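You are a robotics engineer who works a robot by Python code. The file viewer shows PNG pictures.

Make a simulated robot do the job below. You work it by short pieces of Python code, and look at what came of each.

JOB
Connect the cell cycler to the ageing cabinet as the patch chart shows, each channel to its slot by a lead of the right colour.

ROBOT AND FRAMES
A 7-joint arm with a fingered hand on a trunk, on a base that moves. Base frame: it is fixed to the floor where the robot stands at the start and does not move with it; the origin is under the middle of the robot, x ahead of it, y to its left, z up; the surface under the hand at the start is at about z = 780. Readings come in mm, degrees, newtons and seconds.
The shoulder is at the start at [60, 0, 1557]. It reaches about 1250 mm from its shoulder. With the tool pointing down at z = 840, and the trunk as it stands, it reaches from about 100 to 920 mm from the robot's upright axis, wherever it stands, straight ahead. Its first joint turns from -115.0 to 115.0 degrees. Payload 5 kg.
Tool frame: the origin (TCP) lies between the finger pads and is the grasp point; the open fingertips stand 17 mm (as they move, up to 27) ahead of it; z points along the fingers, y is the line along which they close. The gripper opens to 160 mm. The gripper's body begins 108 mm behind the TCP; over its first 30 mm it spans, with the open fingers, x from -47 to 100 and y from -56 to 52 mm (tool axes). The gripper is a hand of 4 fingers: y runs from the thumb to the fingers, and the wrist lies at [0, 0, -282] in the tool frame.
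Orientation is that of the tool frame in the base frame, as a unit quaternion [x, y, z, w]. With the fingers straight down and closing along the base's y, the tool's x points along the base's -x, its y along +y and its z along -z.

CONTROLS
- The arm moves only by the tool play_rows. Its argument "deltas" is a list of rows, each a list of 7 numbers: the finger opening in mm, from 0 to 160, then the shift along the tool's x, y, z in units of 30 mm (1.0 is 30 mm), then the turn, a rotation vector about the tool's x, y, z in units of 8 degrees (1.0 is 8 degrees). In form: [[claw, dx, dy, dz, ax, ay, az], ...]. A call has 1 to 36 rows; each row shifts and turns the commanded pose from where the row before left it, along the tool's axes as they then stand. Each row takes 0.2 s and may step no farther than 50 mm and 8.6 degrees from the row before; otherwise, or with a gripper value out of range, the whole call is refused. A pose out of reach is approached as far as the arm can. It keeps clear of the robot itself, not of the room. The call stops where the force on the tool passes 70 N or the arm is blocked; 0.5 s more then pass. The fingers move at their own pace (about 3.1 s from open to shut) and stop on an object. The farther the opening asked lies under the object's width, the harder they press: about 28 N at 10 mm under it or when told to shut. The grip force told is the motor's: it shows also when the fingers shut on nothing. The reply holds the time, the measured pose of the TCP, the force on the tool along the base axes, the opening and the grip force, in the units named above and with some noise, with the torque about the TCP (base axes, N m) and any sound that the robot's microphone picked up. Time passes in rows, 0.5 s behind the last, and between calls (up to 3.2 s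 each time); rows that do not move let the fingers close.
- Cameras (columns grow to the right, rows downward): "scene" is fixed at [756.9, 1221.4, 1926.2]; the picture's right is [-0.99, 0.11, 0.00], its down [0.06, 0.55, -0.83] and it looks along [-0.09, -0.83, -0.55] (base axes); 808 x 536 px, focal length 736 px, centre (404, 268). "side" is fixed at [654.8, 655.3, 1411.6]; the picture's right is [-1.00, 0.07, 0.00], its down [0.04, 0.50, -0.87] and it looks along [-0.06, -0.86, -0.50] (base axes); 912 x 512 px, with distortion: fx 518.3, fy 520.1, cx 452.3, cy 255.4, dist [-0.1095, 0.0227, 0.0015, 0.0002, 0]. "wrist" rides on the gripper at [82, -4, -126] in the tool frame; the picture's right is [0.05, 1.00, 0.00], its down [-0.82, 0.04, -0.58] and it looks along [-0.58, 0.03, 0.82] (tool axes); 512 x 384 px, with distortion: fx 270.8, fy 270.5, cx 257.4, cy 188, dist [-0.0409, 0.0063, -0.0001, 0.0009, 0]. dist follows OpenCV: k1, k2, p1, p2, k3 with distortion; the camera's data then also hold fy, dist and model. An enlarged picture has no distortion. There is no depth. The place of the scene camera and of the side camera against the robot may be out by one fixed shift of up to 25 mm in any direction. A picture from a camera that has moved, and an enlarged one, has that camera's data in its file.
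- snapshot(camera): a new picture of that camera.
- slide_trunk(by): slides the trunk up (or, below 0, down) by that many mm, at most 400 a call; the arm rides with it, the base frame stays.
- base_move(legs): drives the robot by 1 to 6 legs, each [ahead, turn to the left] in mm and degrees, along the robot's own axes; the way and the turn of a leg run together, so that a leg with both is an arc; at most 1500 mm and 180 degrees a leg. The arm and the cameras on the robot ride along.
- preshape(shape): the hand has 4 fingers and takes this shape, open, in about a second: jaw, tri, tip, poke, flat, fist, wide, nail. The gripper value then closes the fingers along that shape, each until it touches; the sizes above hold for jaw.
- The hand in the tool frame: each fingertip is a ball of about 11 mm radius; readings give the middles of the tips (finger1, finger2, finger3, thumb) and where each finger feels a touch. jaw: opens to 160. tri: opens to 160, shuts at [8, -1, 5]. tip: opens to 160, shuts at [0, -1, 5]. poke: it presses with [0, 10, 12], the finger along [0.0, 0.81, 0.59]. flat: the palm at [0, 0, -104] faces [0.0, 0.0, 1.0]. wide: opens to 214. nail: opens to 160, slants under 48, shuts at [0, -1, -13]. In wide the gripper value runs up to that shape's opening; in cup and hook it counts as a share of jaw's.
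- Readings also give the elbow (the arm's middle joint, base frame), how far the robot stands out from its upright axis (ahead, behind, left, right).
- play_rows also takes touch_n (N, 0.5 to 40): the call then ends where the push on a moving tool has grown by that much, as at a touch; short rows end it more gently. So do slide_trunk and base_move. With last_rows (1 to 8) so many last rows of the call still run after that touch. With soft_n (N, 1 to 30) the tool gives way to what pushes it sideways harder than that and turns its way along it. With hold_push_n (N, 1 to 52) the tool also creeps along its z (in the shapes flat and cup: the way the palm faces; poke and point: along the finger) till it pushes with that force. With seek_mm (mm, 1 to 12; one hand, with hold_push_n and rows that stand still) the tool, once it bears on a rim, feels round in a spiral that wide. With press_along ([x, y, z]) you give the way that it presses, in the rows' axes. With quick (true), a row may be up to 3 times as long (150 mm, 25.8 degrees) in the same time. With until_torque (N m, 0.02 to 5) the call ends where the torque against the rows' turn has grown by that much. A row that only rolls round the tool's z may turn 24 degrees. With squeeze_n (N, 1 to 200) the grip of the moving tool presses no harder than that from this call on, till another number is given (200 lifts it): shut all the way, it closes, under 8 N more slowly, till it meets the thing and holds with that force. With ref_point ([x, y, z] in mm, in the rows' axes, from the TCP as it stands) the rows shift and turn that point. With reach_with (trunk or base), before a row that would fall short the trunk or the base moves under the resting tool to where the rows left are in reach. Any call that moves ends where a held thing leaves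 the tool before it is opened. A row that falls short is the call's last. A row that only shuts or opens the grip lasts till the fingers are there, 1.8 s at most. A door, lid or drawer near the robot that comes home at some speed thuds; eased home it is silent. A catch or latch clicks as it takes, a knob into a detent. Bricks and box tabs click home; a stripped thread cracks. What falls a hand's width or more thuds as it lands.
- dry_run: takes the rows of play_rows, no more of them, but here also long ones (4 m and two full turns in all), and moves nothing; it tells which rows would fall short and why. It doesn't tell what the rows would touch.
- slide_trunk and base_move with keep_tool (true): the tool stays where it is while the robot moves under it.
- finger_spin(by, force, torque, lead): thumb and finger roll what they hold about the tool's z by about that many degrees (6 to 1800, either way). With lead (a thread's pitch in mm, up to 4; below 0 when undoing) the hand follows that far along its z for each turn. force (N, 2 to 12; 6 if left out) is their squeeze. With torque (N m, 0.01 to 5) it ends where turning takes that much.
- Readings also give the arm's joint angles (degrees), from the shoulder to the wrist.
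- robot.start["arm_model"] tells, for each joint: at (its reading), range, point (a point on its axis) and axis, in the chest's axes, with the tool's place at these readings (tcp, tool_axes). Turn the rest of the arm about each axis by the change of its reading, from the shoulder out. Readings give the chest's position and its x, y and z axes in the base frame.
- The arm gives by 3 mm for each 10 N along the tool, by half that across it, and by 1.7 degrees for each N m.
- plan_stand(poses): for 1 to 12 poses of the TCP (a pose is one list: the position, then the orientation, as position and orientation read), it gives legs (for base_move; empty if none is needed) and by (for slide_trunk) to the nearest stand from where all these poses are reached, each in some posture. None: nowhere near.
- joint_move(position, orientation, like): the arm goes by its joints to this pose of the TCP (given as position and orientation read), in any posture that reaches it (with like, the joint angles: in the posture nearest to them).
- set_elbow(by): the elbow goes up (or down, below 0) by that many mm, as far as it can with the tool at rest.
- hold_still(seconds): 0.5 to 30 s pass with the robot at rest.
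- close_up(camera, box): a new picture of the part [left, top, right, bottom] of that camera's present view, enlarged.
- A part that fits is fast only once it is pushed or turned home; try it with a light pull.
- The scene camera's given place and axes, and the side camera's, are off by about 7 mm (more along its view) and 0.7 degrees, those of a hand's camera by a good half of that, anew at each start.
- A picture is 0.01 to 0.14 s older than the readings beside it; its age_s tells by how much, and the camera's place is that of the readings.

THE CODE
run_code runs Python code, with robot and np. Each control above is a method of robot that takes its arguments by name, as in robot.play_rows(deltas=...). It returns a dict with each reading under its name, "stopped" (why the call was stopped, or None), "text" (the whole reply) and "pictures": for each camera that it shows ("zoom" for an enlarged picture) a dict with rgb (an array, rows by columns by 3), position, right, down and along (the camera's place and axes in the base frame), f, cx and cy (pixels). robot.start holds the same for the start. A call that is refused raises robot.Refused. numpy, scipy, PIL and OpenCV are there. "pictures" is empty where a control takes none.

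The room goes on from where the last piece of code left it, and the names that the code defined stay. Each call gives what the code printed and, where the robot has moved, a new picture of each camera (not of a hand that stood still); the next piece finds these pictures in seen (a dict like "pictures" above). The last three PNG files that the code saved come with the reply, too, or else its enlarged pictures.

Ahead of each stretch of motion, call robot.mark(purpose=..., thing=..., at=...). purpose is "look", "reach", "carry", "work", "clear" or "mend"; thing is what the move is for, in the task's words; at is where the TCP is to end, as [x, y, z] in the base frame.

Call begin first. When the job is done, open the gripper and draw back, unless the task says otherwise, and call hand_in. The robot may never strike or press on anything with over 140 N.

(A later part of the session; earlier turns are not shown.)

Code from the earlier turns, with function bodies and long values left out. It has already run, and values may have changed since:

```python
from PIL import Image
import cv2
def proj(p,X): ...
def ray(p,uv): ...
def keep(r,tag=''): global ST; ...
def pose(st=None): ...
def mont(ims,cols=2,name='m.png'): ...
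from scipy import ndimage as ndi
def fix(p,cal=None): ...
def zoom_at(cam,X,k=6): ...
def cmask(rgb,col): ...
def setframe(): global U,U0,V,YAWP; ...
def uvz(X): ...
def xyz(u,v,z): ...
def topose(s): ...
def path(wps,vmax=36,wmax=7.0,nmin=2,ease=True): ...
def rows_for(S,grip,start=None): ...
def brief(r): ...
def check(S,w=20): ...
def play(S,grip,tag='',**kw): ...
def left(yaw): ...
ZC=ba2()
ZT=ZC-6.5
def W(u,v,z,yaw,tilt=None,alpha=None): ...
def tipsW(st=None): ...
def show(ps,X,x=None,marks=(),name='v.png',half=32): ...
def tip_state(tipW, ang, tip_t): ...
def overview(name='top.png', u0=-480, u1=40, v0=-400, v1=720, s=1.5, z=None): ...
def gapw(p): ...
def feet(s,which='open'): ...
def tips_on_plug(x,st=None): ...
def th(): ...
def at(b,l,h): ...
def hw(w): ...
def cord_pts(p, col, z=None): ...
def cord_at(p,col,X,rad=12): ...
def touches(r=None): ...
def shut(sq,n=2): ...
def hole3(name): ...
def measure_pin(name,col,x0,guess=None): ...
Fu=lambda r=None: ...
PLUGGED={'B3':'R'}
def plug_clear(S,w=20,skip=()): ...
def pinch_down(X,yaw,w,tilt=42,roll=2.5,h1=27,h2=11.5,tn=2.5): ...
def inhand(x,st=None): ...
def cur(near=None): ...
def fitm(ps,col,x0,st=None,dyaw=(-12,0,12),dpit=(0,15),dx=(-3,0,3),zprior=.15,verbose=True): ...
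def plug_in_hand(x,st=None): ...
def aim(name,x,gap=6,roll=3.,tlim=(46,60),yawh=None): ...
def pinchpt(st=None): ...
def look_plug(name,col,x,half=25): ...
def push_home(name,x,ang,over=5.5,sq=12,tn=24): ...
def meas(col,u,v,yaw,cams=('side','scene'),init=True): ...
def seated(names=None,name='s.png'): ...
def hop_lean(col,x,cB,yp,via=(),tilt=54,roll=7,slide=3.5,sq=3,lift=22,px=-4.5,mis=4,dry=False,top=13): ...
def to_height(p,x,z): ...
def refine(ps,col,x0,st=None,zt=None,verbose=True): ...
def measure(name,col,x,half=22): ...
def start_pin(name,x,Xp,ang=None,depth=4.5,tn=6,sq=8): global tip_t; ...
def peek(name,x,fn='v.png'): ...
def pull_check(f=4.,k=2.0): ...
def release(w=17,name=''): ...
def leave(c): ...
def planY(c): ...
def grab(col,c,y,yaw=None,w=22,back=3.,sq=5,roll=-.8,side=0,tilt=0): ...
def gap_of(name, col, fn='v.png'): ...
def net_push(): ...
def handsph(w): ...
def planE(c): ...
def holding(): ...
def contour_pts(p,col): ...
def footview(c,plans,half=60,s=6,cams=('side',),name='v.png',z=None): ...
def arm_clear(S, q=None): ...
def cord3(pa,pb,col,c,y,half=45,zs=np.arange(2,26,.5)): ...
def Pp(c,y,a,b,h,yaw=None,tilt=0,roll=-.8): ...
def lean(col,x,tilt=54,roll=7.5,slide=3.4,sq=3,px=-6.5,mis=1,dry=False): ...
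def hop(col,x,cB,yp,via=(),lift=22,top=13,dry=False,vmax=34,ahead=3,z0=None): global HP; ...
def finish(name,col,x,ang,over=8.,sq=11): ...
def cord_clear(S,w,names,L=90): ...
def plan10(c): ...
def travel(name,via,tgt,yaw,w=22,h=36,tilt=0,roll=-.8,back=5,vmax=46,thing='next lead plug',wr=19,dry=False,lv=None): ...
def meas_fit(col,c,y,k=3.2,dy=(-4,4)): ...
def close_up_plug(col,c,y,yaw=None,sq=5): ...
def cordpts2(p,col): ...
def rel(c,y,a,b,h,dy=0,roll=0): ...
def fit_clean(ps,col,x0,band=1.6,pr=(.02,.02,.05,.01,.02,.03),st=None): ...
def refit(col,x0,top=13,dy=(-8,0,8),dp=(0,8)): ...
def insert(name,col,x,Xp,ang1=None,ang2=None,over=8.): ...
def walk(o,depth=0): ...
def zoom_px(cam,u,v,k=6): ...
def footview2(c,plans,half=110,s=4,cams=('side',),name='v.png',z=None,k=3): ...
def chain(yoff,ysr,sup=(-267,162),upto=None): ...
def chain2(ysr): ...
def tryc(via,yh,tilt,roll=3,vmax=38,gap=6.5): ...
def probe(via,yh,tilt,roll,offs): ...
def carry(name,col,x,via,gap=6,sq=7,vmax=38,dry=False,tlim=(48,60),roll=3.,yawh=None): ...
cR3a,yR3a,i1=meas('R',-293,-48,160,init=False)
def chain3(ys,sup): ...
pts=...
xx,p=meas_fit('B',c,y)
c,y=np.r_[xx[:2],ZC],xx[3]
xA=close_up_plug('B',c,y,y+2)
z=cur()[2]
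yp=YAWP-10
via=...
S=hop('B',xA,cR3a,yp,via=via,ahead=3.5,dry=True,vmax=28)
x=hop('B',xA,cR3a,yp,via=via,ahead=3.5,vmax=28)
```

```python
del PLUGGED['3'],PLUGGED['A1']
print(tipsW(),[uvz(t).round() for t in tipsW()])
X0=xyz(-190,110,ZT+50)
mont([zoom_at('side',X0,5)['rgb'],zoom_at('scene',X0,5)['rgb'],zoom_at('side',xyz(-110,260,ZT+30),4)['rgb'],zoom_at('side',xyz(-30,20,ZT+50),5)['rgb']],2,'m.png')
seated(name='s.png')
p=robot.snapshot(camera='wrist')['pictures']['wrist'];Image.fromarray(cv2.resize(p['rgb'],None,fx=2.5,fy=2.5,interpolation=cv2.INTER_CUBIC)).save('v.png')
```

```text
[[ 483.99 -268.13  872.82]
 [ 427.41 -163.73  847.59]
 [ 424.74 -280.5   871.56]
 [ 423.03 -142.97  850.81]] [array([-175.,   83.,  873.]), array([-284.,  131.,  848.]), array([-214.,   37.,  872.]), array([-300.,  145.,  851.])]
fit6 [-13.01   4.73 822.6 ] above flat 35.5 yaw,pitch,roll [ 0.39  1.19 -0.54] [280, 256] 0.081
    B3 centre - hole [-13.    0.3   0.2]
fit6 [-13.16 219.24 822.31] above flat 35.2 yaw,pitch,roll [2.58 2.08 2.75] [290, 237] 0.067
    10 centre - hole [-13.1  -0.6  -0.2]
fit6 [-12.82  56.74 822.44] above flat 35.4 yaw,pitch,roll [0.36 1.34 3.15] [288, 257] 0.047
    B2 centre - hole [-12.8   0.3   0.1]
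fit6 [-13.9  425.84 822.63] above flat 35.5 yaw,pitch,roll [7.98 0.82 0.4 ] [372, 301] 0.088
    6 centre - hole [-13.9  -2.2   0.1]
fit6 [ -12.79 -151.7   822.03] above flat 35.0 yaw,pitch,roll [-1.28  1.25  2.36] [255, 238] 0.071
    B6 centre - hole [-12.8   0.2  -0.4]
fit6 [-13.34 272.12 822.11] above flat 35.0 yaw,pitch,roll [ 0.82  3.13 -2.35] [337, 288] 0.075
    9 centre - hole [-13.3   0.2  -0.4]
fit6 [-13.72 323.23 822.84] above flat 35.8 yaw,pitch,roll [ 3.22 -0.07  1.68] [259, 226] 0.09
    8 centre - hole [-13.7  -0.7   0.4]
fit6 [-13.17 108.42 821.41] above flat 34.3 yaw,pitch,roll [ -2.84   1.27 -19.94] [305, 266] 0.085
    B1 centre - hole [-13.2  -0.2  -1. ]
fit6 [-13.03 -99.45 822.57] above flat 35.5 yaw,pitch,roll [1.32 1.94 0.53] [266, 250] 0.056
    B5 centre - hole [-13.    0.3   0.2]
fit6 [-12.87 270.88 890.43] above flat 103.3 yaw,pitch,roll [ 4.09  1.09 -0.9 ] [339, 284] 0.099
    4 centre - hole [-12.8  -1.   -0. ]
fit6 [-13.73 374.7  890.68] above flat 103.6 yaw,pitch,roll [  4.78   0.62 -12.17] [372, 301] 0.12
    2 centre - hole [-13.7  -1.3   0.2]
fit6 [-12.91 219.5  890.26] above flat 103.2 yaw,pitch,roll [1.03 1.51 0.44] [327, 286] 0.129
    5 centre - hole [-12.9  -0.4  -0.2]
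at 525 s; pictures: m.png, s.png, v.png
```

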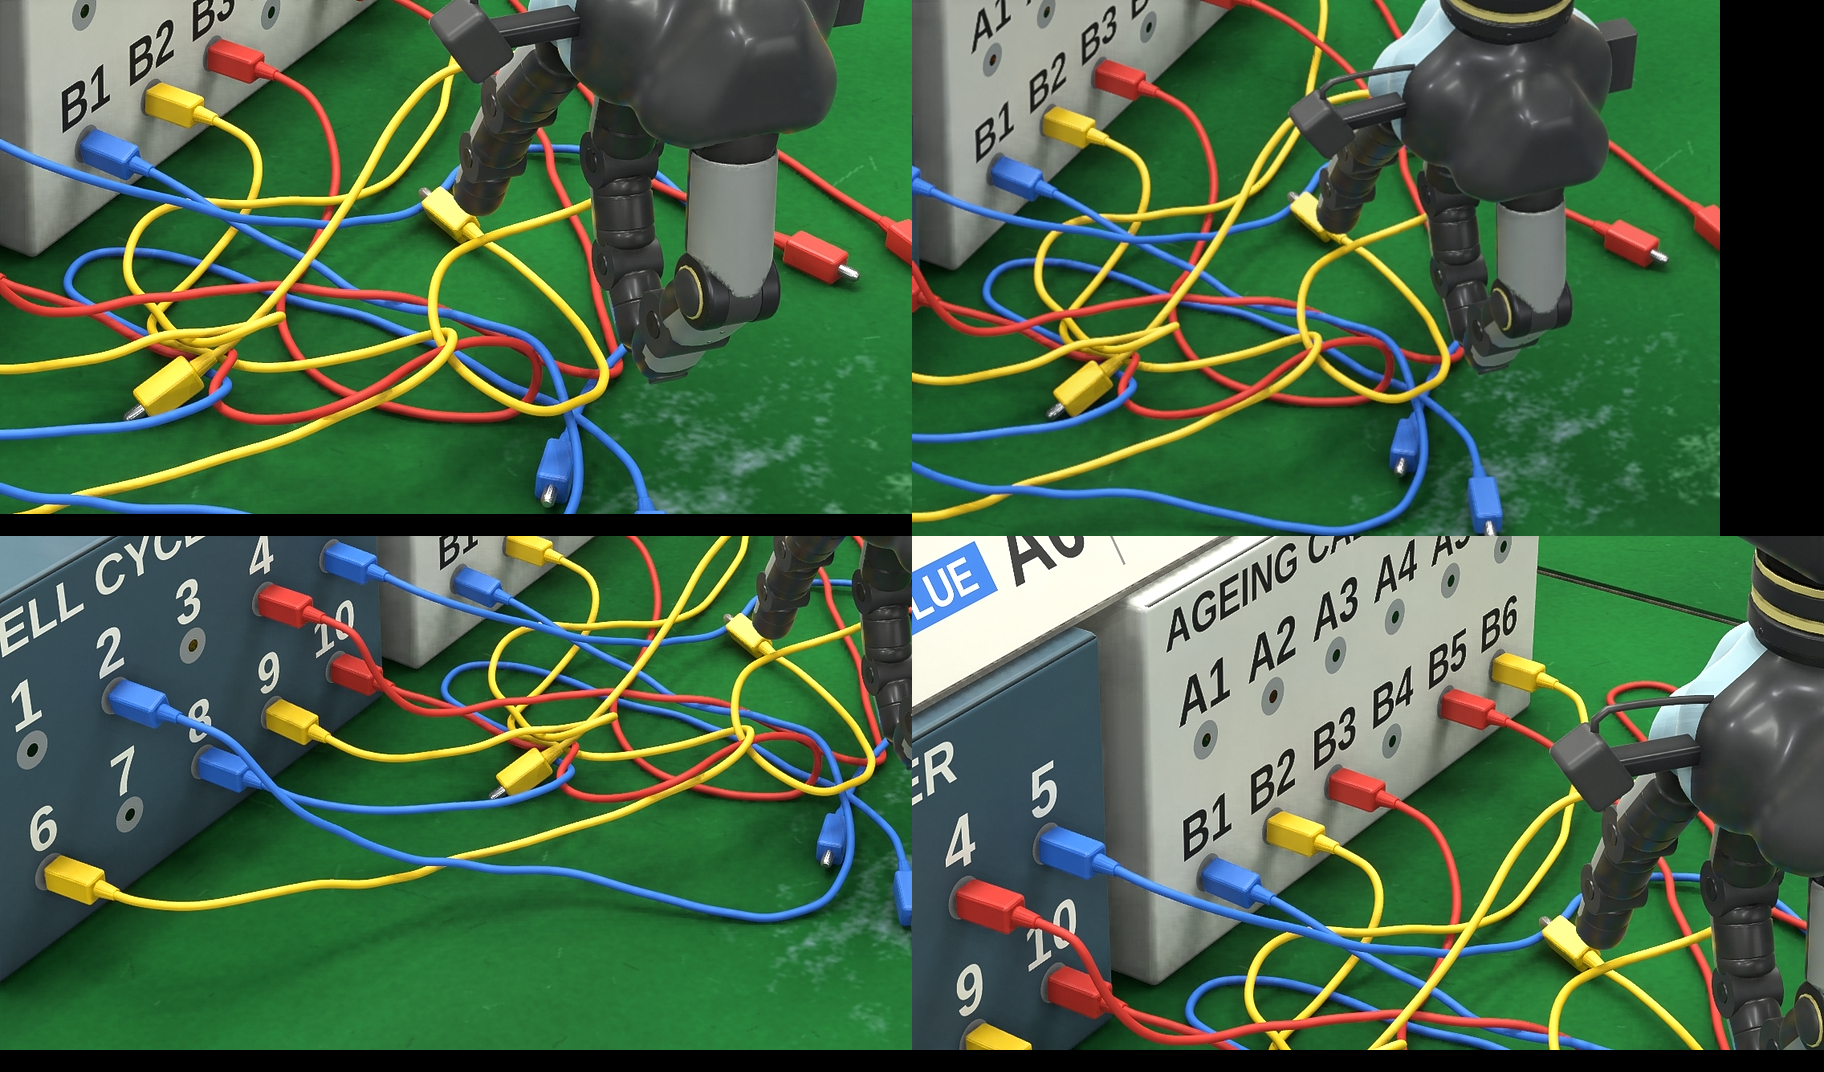

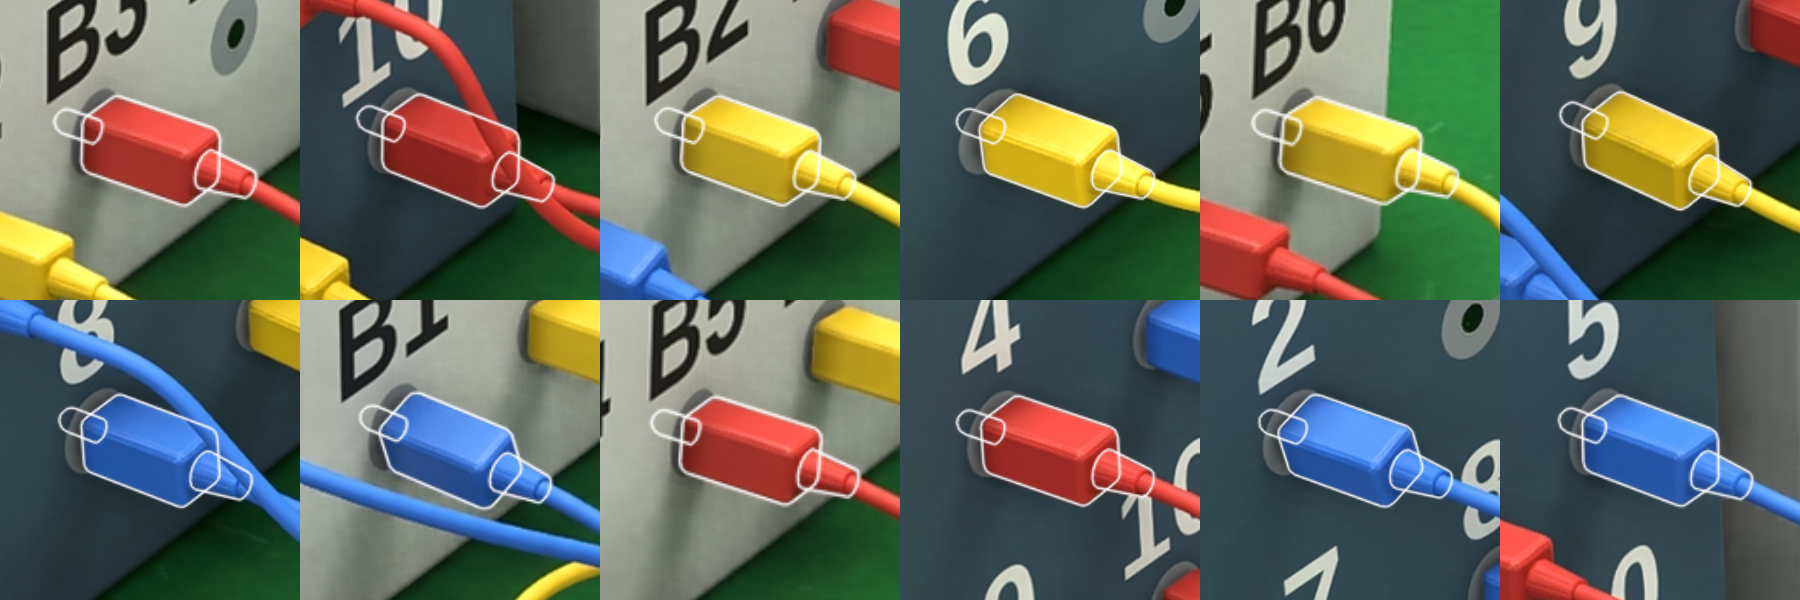

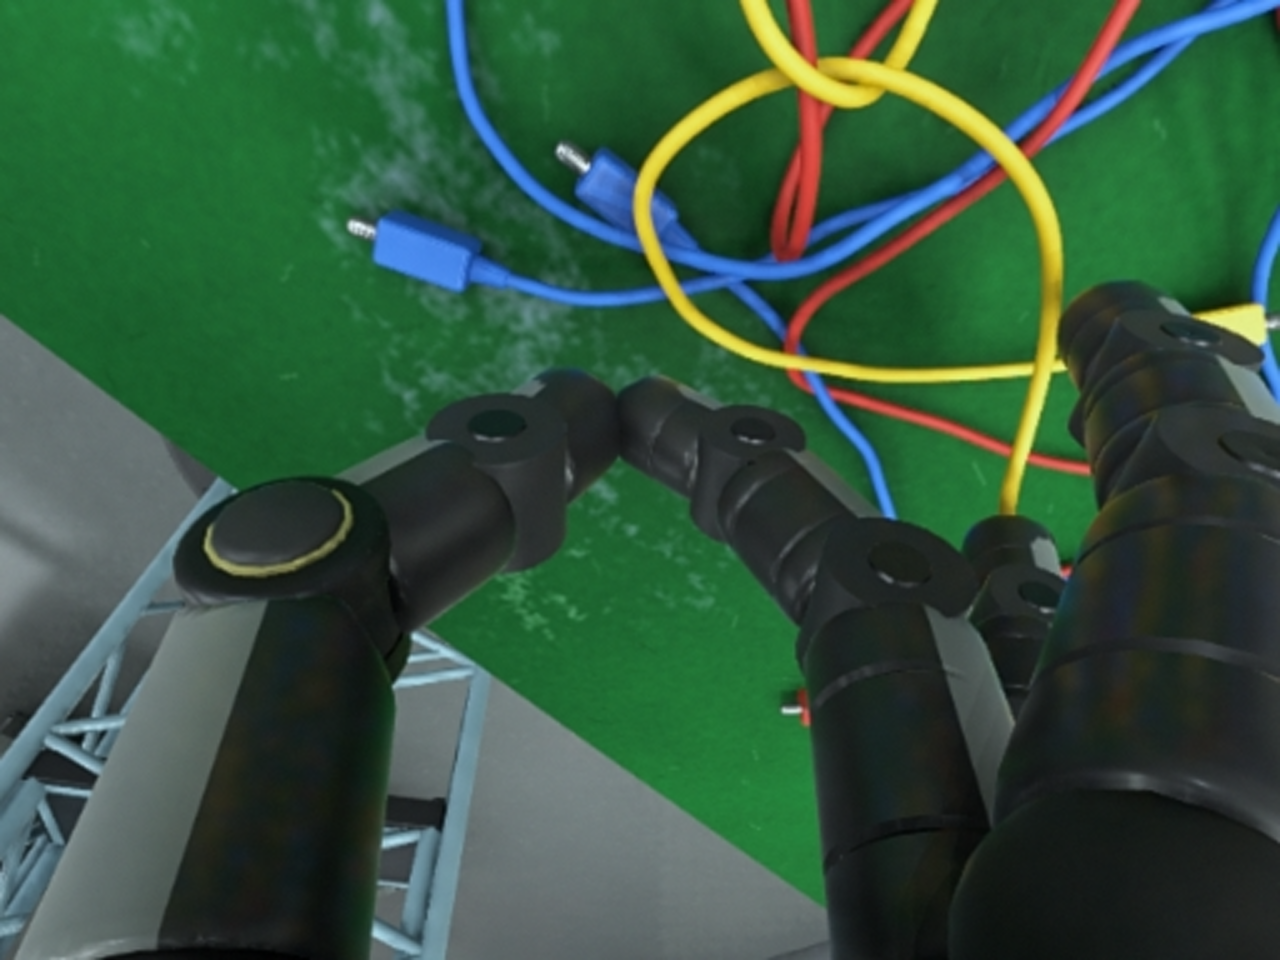

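```python
T3=tipsW()[2]
ps=[zoom_at('side',T3+[0,0,15],6),zoom_at('scene',T3+[0,0,15],6)]
Hs=handsph(0);pp,RR=pose();PW=Hs[:,:3]@RR.T+pp
m=(Hs[:,0]<-20)&(Hs[:,1]>25)
print(Hs[m].round(0))
show(ps,T3+[0,0,15],None,marks=list(PW[m])+[T3],half=75,name='v.png')
print(ST['text'][:1500])
overview()
```

```text
[[ -30.   30. -115.   12.]
 [ -30.   43. -101.   12.]
 [ -30.   57.  -86.   12.]
 [ -30.   70.  -72.   12.]
 [ -30.   84.  -57.   12.]
 [ -30.   97.  -43.   12.]
 [ -30.  111.  -28.   12.]
 [ -30.  124.  -14.   12.]]
clock: 505.4
position: [425.5, -154.9, 854.7]
orientation: [0.993, 0.118, 0.001, 0.016]
ft_force: [0.4, 0.9, 0.0]
ft_torque: [-0.02, 0.02, 0.04]
grip_width: 0.0
grasp_force: 0.0
shape: tip
fingertips: [[30.3, 124.3, -14.2], [-0.2, 8.8, 7.4], [-30.2, 122.4, -12.9], [0.4, -12.3, 3.5]]
joint angles: [32.6, 58.3, 10.1, 134.5, 36.8, -16.7, 13.4]
elbow: [440.4, -235.8, 1591.3]
joints allow a turn about the tool's z of: [220.0, -330.0]
trunk travel left (down, up): [-719.0, 271.0]
robot x, y, heading: [2.2, 1.5, -0.0]
stands out: [532.0, 310.0, 350.0, 350.0]
chest position: [-0.5, 2.7, 1362.9]
chest axes: [[1.0, -0.0001, -0.0005], [0.0001, 1.0, -0.0014], [0.0005, 0.0014, 1.0]]
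heard: pop, pop
stopped in row 11: the held thing left the tool; the commanded pose is now the measured one
at 528 s; pictures: v.png, top.png
```

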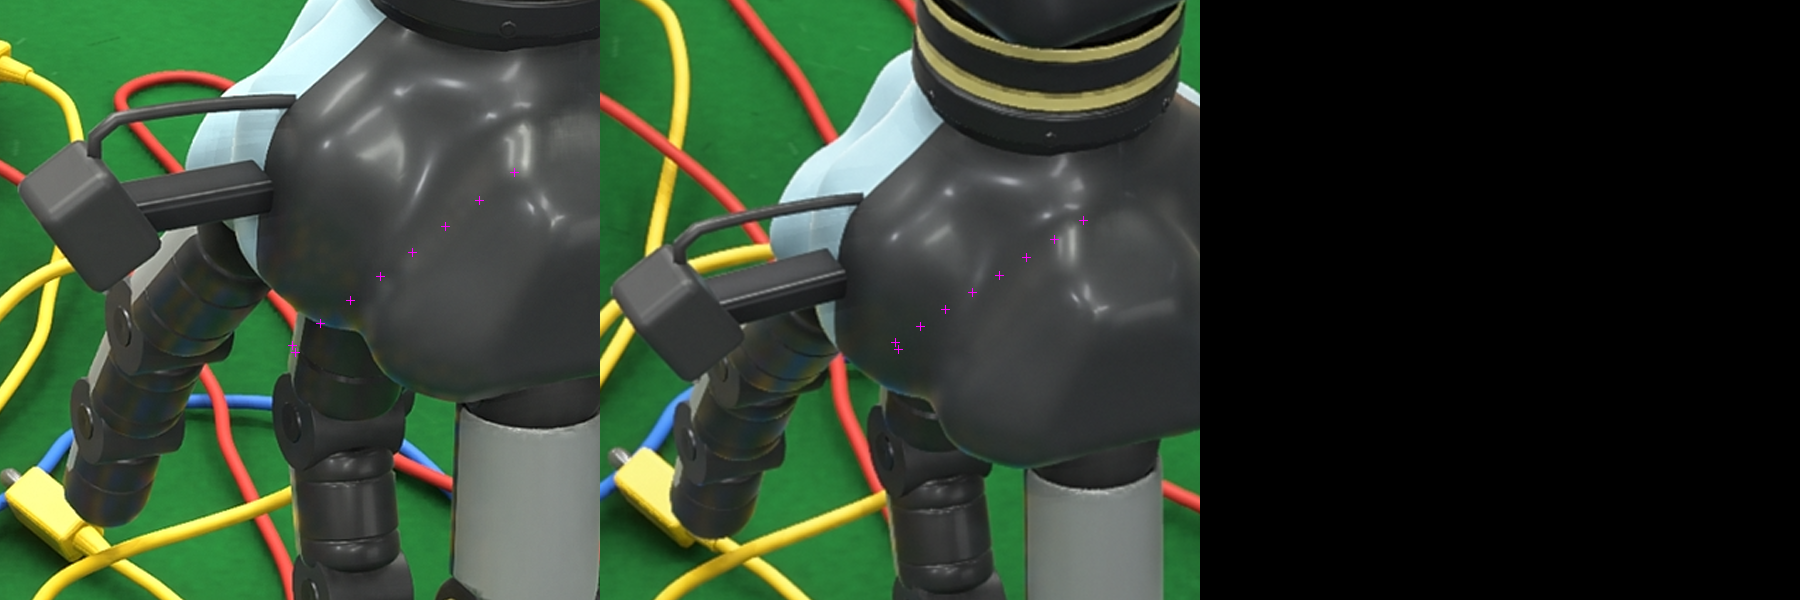

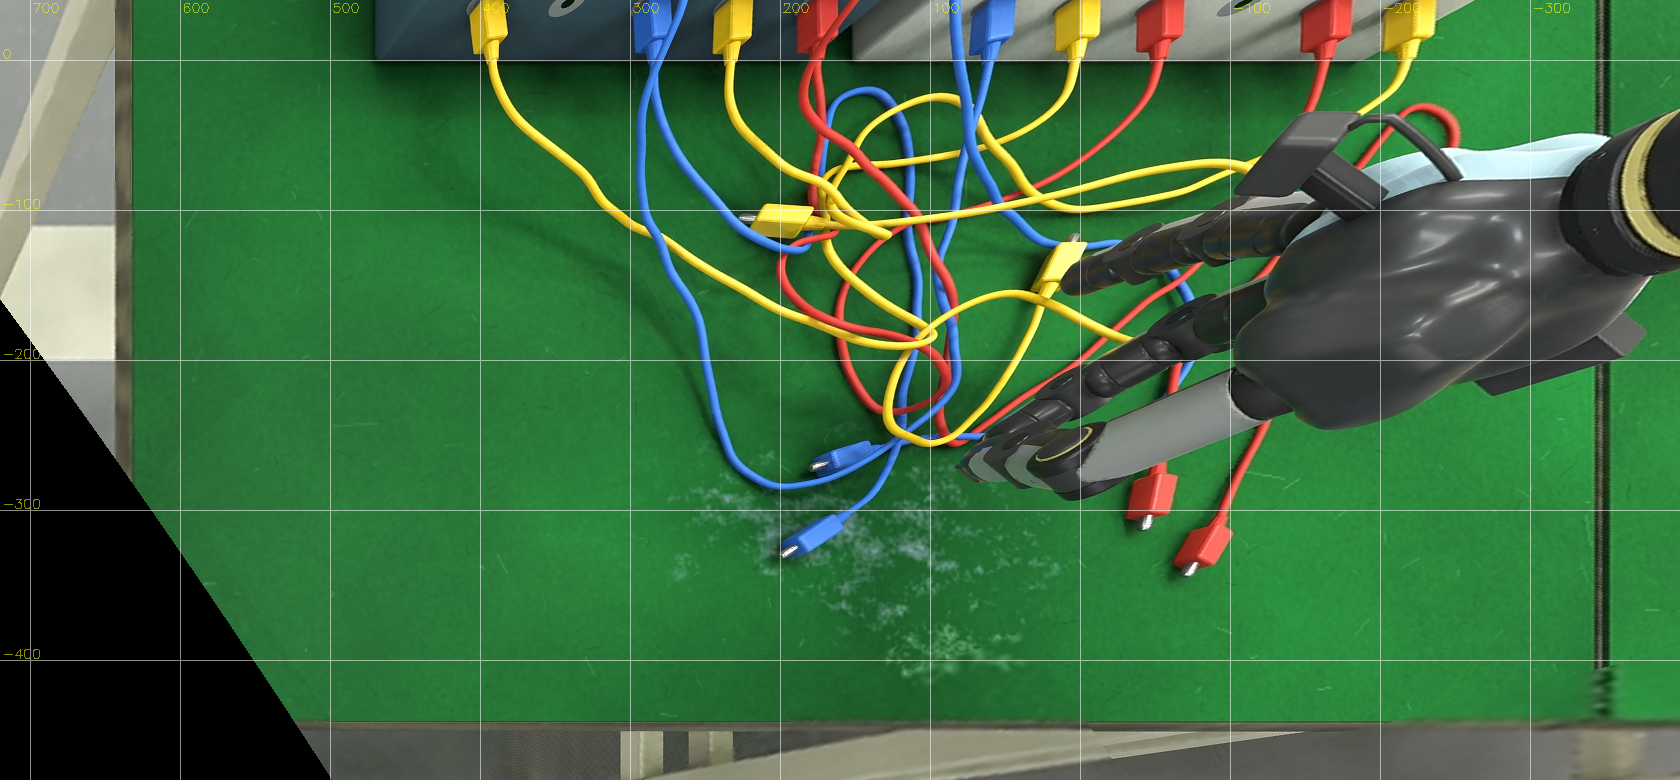

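```python
Xc=xyz(-175,95,ZT+55)
pa=zoom_at('side',Xc,5);pb=zoom_at('scene',Xc,6);pw=dict(robot.snapshot(camera='wrist')['pictures']['wrist'],cam='wrist')
def tri_px(pa,pb,col,pxs,zs=np.arange(2,170,.5)):
    qa,qb=fix(pa),fix(pb);m=(cmask(pb['rgb'],col)>0).astype(np.uint8);D=cv2.distanceTransform(m,cv2.DIST_L2,5)
    for u,v in pxs:
        d=ray(qa,u,v) if ray.__code__.co_argcount==3 else ray(qa,(u,v))
        d=np.ravel(d)[-3:]
        X=qa['position']+d[None]*((ZT+zs-qa['position'][2])/d[2])[:,None];uv=proj(qb,X)
        ok=(uv[:,0]>1)&(uv[:,0]<m.shape[1]-2)&(uv[:,1]>1)&(uv[:,1]<m.shape[0]-2);s=np.zeros(len(zs));s[ok]=D[uv[ok,1].round().astype(int),uv[ok,0].round().astype(int)]
        lab,n=ndi.label(s>0);res=[]
        for k in range(1,n+1):
            i=np.where(lab==k)[0];j=int(round((i*s[i]).sum()/s[i].sum()));res.append((uvz(X[j])-[0,0,ZT]).round().tolist())
        print((u,v),res)
import scipy.ndimage as ndi
def gridimg(im,step=50):
    im=im.copy()
    for xg in range(0,im.shape[1],step): cv2.line(im,(xg,0),(xg,8),(255,255,255),1);cv2.putText(im,str(xg),(xg+1,18),0,.35,(255,255,255),1)
    for yg in range(0,im.shape[0],step): cv2.line(im,(0,yg),(8,yg),(255,255,255),1);cv2.putText(im,str(yg),(10,yg+4),0,.35,(255,255,255),1)
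    return im
mont([gridimg(pa['rgb']),gridimg(pb['rgb'])],2,'m.png')
```

```text
at 530 s; pictures: m.png
```

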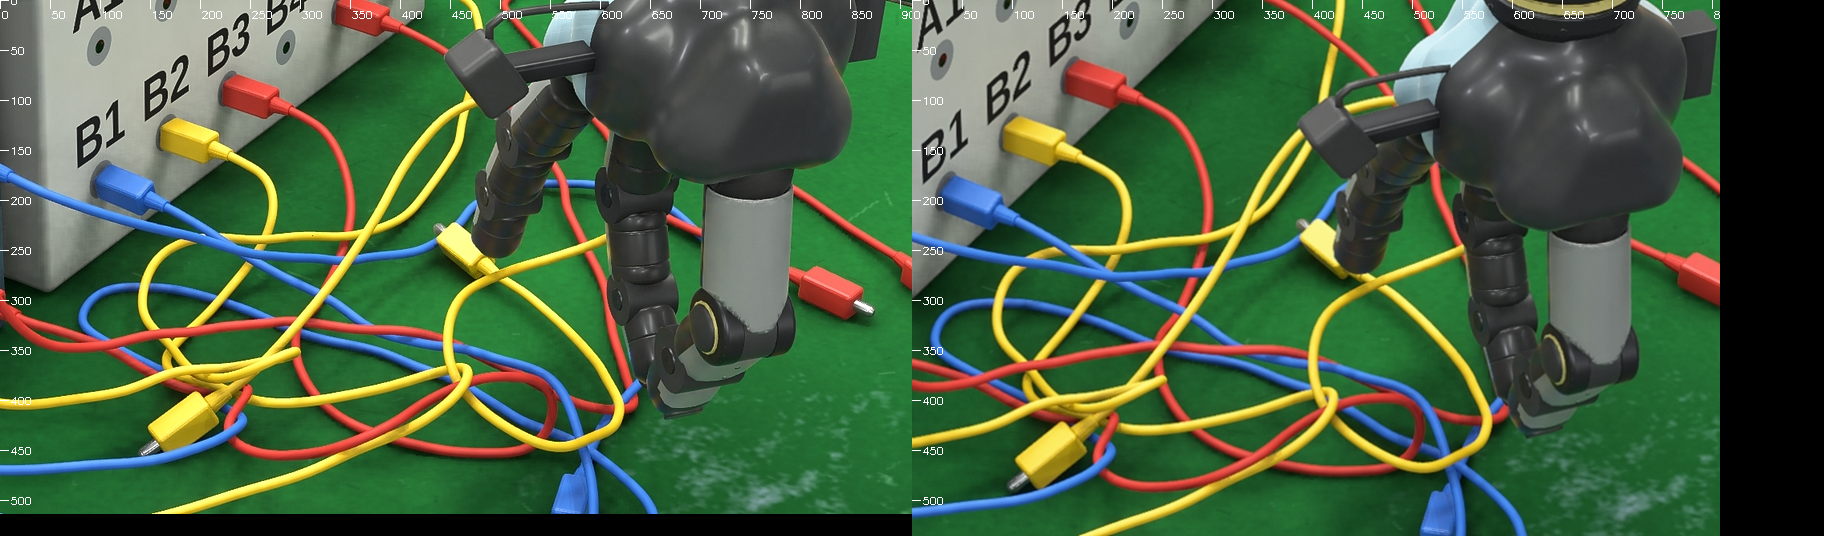

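```python
print('upper strand');tri_px(pa,pb,'Y',[(185,420),(260,362),(320,298),(360,235),(400,170),(440,121),(468,103)])
print('lower strand');tri_px(pa,pb,'Y',[(600,240),(560,254),(520,266),(480,281),(452,315),(460,380),(510,428),(570,447),(618,412),(590,350),(530,298),(458,245)])
print('6 cord');tri_px(pa,pb,'Y',[(220,495),(330,460),(420,420),(465,375),(400,380),(300,402)])
print('red');tri_px(pa,pb,'R',[(300,455),(400,418),(500,377),(552,400),(480,453),(330,405),(200,328),(420,328)])
```

```text
upper strand
(185, 420) [[-132.0, 235.0, 38.0]]
(260, 362) [[-140.0, 193.0, 44.0], [-234.0, 341.0, 165.0]]
(320, 298) [[-139.0, 145.0, 48.0], [-201.0, 249.0, 128.0]]
(360, 235) [[-96.0, 39.0, 10.0], [-156.0, 144.0, 84.0]]
(400, 170) [[-154.0, 109.0, 98.0], [-196.0, 185.0, 148.0]]
(440, 121) [[-157.0, 83.0, 110.0], [-200.0, 164.0, 161.0]]
(468, 103) [[-93.0, -68.0, 30.0]]
lower strand
(600, 240) [[-234.0, 83.0, 78.0]]
(560, 254) [[-212.0, 72.0, 58.0], [-285.0, 233.0, 168.0]]
(520, 266) [[-209.0, 103.0, 68.0]]
(480, 281) [[-197.0, 116.0, 62.0], [-215.0, 150.0, 87.0]]
(452, 315) [[-217.0, 176.0, 86.0]]
(460, 380) [[-190.0, 113.0, 8.0], [-240.0, 211.0, 85.0]]
(510, 428) [[-244.0, 175.0, 43.0], [-291.0, 273.0, 122.0]]
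(570, 447) [[-260.0, 151.0, 26.0]]
(618, 412) [[-287.0, 171.0, 66.0]]
(590, 350) [[-235.0, 85.0, 26.0]]
(530, 298) [[-186.0, 42.0, 10.0]]
(458, 245) [[-149.0, 42.0, 25.0]]
6 cord
(220, 495) [[-172.0, 270.0, 40.0]]
(330, 460) [[-193.0, 225.0, 37.0]]
(420, 420) [[-223.0, 209.0, 58.0], [-262.0, 284.0, 120.0]]
(465, 375) [[-235.0, 199.0, 78.0]]
(400, 380) [[-197.0, 180.0, 50.0]]
(300, 402) [[-151.0, 179.0, 20.0]]
red
(300, 455) [[-175.0, 217.0, 27.0]]
(400, 418) [[-214.0, 210.0, 56.0]]
(500, 377) [[-226.0, 148.0, 44.0]]
(552, 400) [[-243.0, 136.0, 33.0], [-323.0, 311.0, 168.0]]
(480, 453) [[-223.0, 156.0, 10.0]]
(330, 405) [[-171.0, 189.0, 33.0]]
(200, 328) [[-111.0, 194.0, 50.0]]
(420, 328) [[-188.0, 147.0, 53.0]]
at 530 s; pictures: none, as the robot has not moved
```

```python
out=[]
for X in (xyz(-135,205,ZT+35),xyz(-230,180,ZT+50),xyz(-160,45,ZT+15)):
    ps=[zoom_at('side',X,6),zoom_at('scene',X,6)];show(ps,X,None,half=55,name='t.png');out.append(np.array(Image.open('t.png'))[:,:1200])
Image.fromarray(np.vstack(out[:2])).save('m.png');Image.fromarray(out[2]).save('v.png')
```

```text
at 534 s; pictures: t.png, m.png, v.png
```

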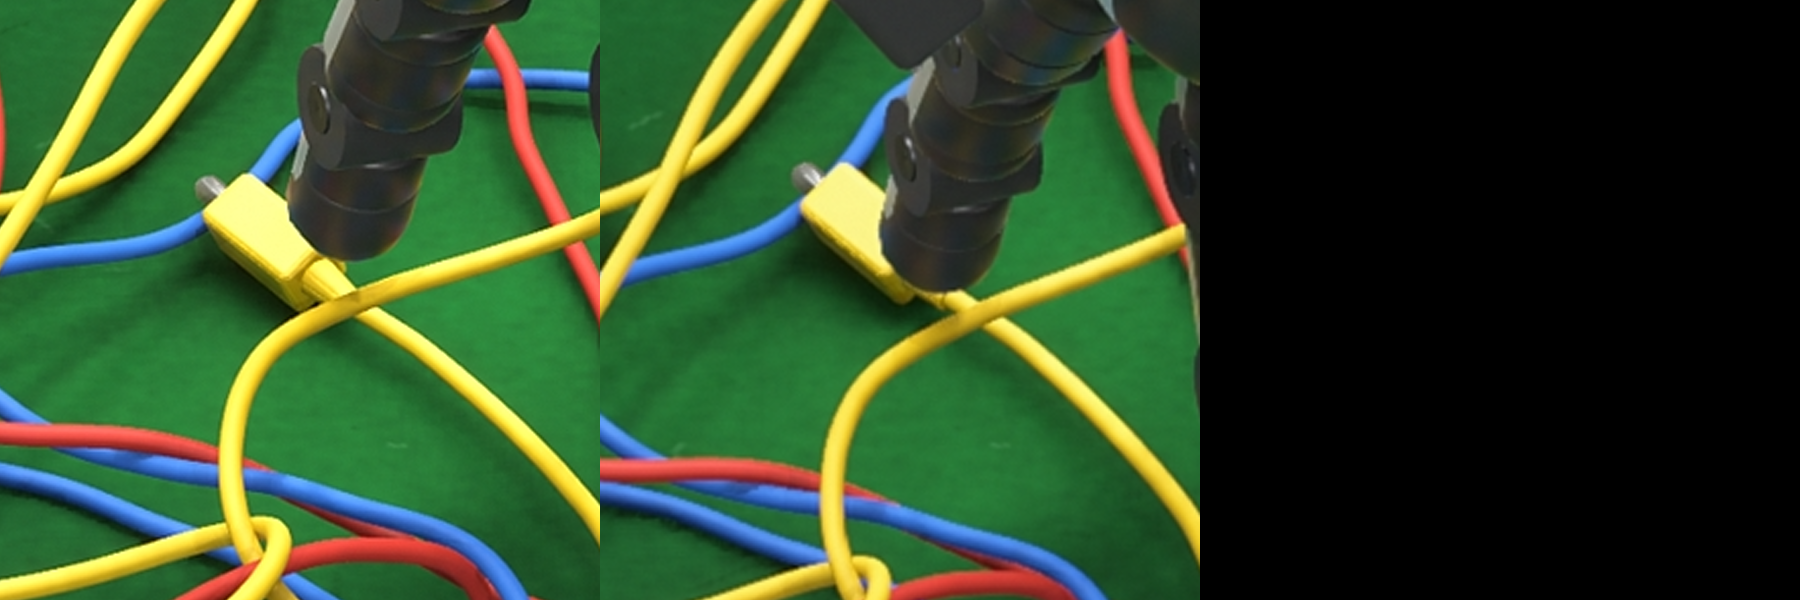

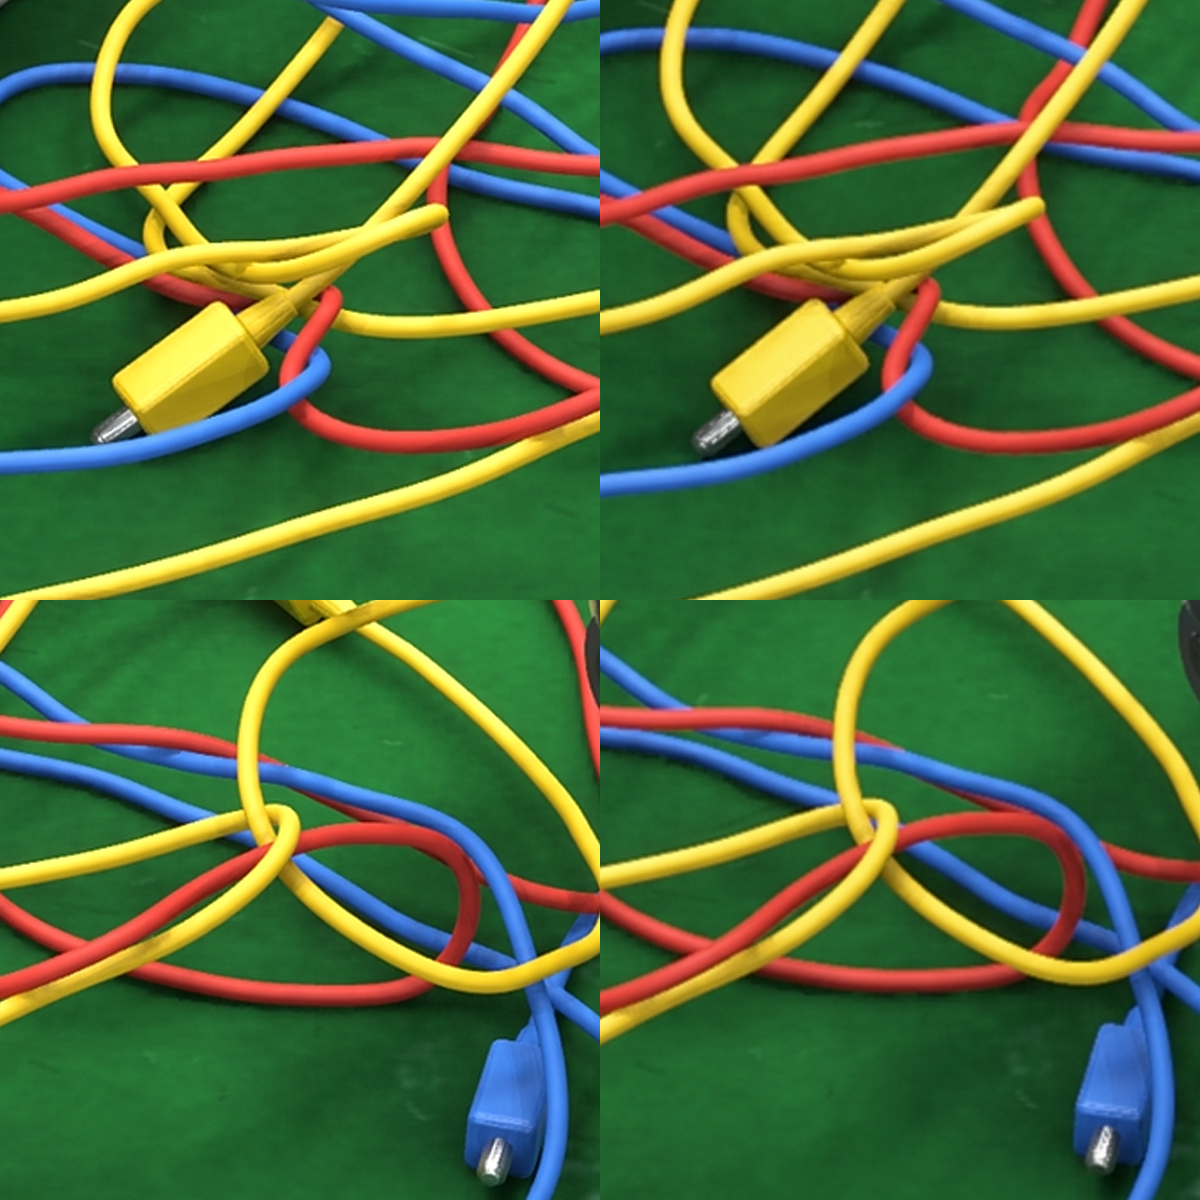

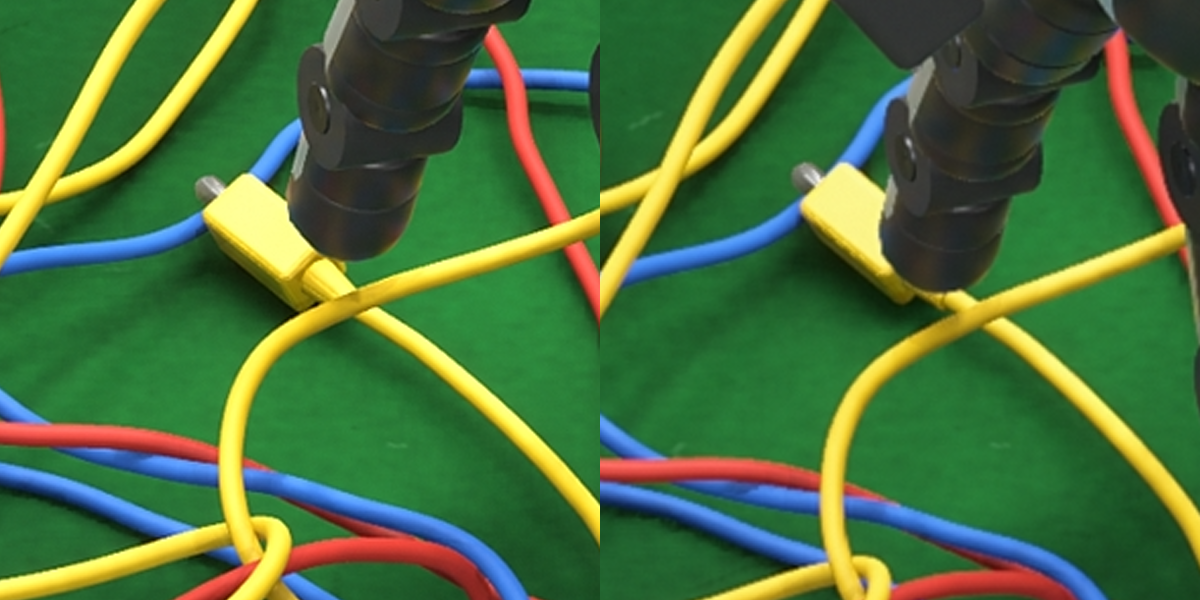

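```python
r=keep(robot.hold_still(seconds=.5),'still');brief(r)
HK=np.array([0,105,-45.])
def hk(u,v,h,yaw,roll,tilt=0): return tip_state(xyz(u,v,ZT+h),np.array([YAWP+yaw,tilt,roll]),HK)
def hknow(): p,R=pose();return uvz(p+R@HK)-[0,0,ZT]
print('hook',hknow());c=cur()
h0=hknow()
S=path([c,hk(h0[0]-12,h0[1]-2,h0[2]+55,51,24),hk(-245,62,h0[2]+105,51,38),hk(-268,66,275,51,38)],vmax=14,wmax=4,ease=False)
print(len(S),check(S,0),np.min(plug_clear(S,0)));print(np.array([np.r_[uvz(s[:3])-[0,0,ZT],s[5]] for s in S]).round())
print(robot.dry_run(deltas=rows_for(S,0))['text'][:200])
```

```text
t 536.1 stopped: None | pinch [ 424.84 -156.54  849.2    13.55    0.04    1.62] uvz [-289.97  135.33  849.2 ] | F [0.5, 0.1, -1.1] T [0.04, 0.04, 0.0] | w 0.0 4.5 | q [32.7, 58.3, 10.2, 134.4, 36.8, -16.6, 13.5]
    mean force: [0.37, 0.15, -0.52]
    fingertips: [[29.7, 100.0, 2.3], [0.1, 7.5, 8.0], [-30.0, 100.4, 2.5], [0.0, -10.6, 4.3]]
hook [-209.33   70.38  121.77]
14 [178.49 199.15  55.  ] 150.0
[[-288.  132.   69.    5.]
 [-286.  129.   72.    9.]
 [-284.  126.   75.   13.]
 [-283.  123.   79.   17.]
 [-281.  119.   84.   21.]
 [-280.  115.   89.   25.]
 [-280.  111.   95.   28.]
 [-280.  106.  102.   32.]
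 [-282.   99.  111.   36.]
 [-285.   94.  123.   38.]
 [-290.   93.  136.   38.]
 [-296.   93.  148.   38.]
 [-302.   95.  160.   38.]
 [-308.   99.  171.   38.]]
would fall short: row 13, 14 (row 13: joint 4 at its end (1 is at the shoulder); short by 9.0 mm and 0.0 degrees; the last pose is in reach with the trunk moved by 50.0 mm; with reach_with the robot l
at 536 s; pictures: scene, wrist, side
```

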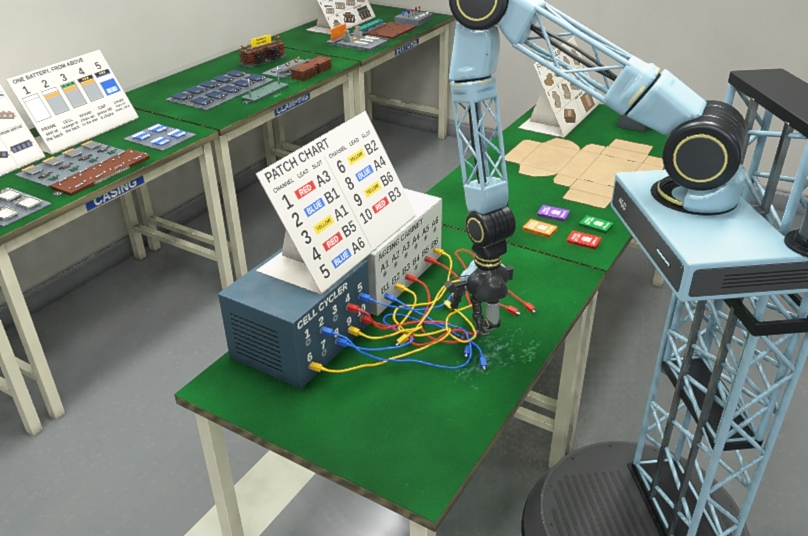

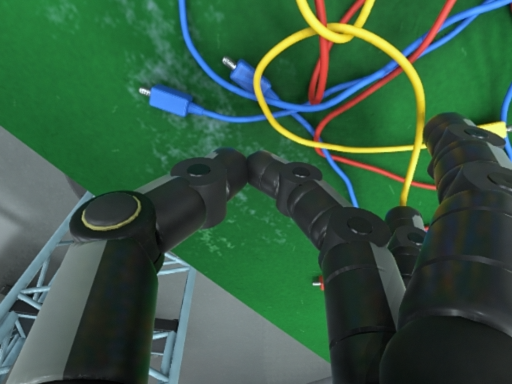

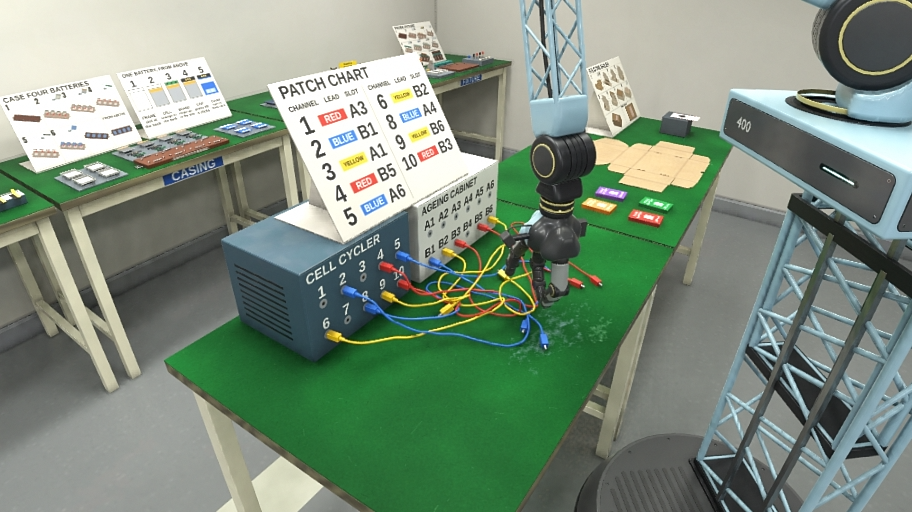

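```python
c=cur();h0=hknow()
S=path([c,hk(h0[0]-12,h0[1]-2,h0[2]+50,51,24),hk(-238,64,h0[2]+88,51,40)],vmax=14,wmax=4,ease=False)
t=robot.dry_run(deltas=rows_for(S,12))['text'];print(t[:100]);assert 'every row' in t
robot.mark(purpose='mend',thing='yellow lead caught on the spare fingers: lift it out of the tangle',at=topose(S[-1])[0].tolist())
r=play(S,12,'hook',touch_n=2.5);print(hknow())
def hookview(name='m.png'):
    X=xyz(*hknow()[:2],ZT+hknow()[2]*.55)
    mont([zoom_at('side',X,2.6)['rgb'],zoom_at('scene',X,3.2)['rgb']],2,name)
hookview()
```

```text
every row is in reach
fingertips at the last pose, as now bent (base frame): [[457.0, -263.0, 951.0]
t 541.1 stopped: None | pinch [ 410.48 -196.75  883.12   13.59   -0.06   40.04] uvz [-276.8    94.71  883.12] | F [1.7, 0.9, -0.7] T [0.01, 0.13, 0.06] | w 10.5 0.0 | q [12.0, 65.4, 7.3, 141.0, 52.3, -59.2, 25.4]
    fingertips: [[29.8, 125.0, -15.6], [-0.3, 16.0, 6.5], [-29.8, 131.2, -21.6], [0.0, -19.1, 3.3]]
    joints allow a turn about the tool's z of: [200.0, -320.0]
[-239.28   64.63  208.52]
at 541 s; pictures: scene, wrist, side, m.png
```

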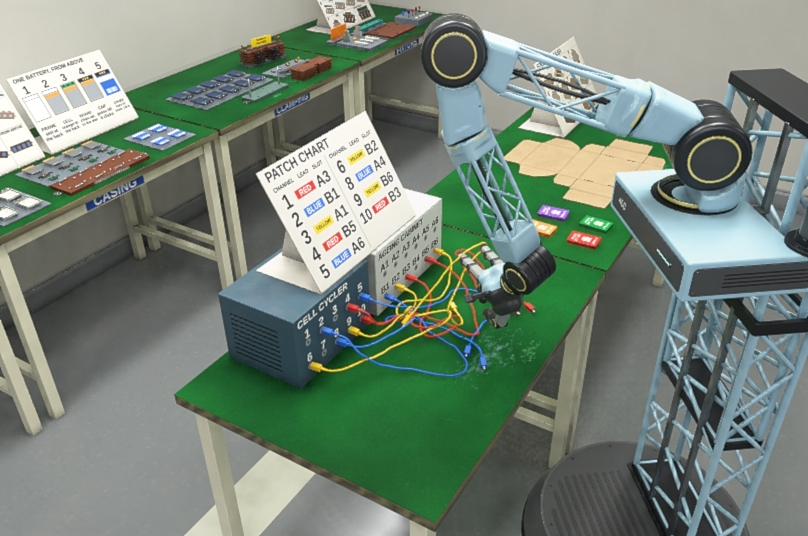

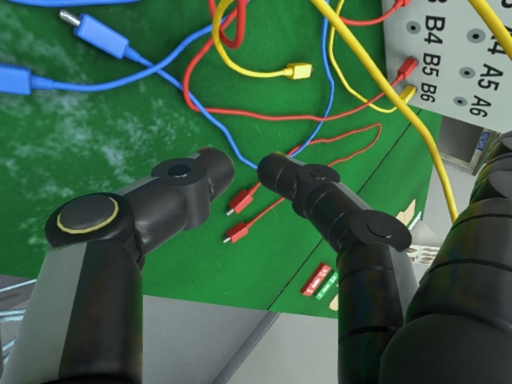

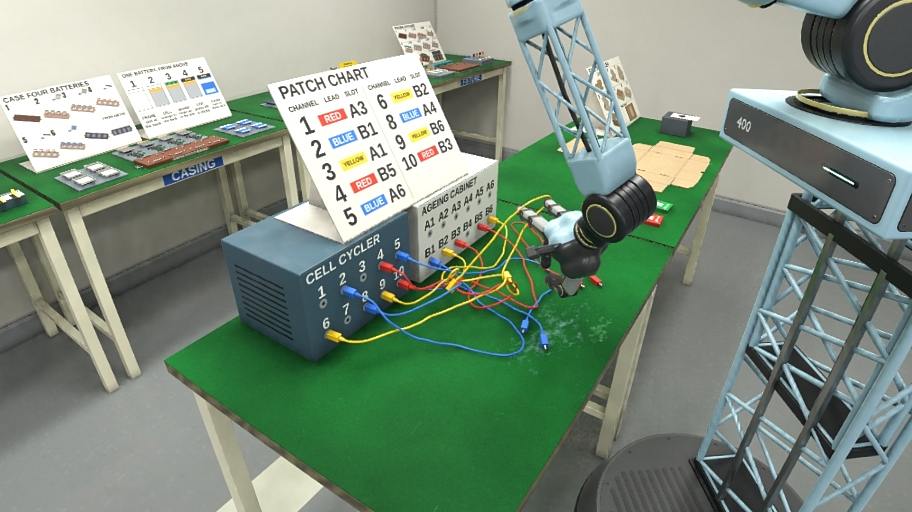

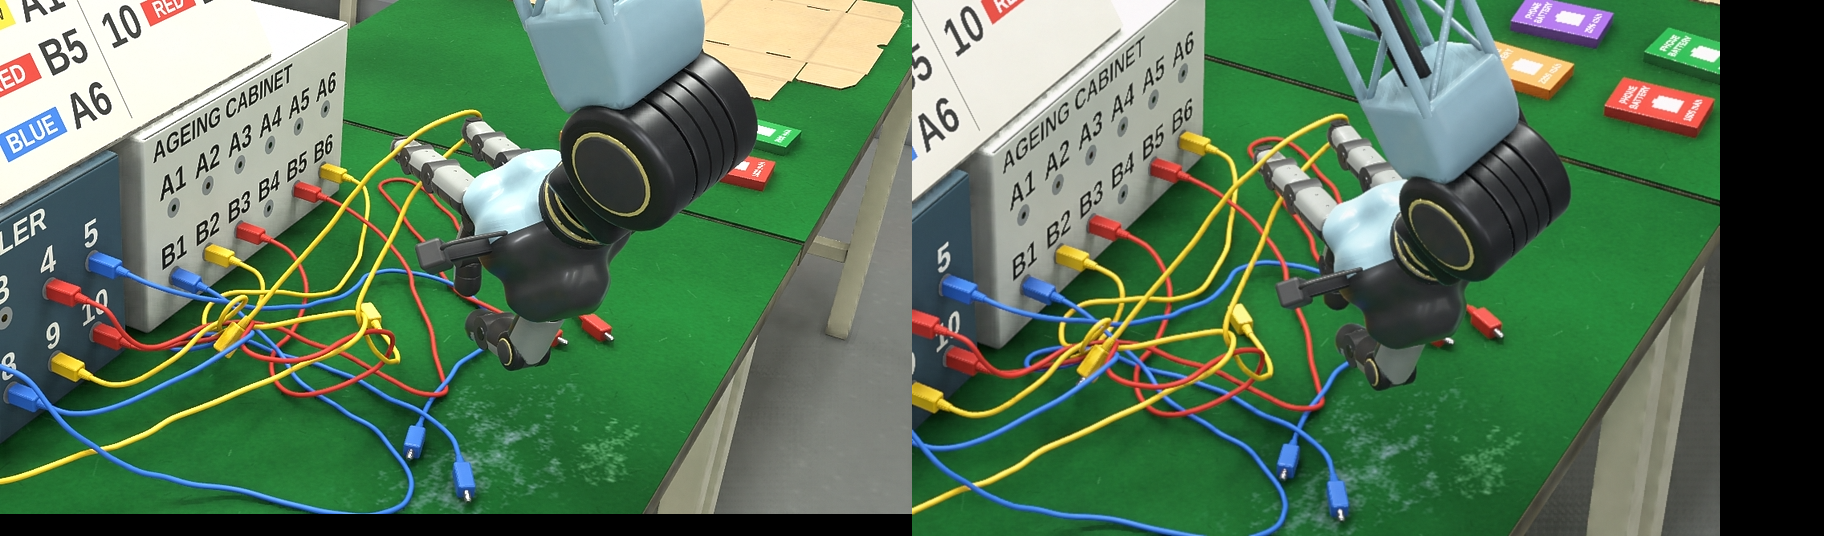

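```python
def pair(X,half=50,k=6):
    ps=[zoom_at('side',X,k),zoom_at('scene',X,k)];show(ps,X,None,half=half,name='t.png');return np.array(Image.open('t.png'))[:,:1200]
o=[pair(xyz(-135,190,ZT+80),45),pair(xyz(-215,125,ZT+70),50),pair(tipsW()[2],35)]
Image.fromarray(np.vstack(o[:2])).save('m.png');Image.fromarray(o[2]).save('v.png')
print(Fu(),[uvz(t).round() for t in tipsW()])
```

```text
[ 0.8   1.75 -0.7 ] [array([-194.,   66.,  979.]), array([-267.,   86.,  892.]), array([-231.,   19.,  988.]), array([-289.,  105.,  872.])]
at 541 s; pictures: t.png, m.png, v.png
```

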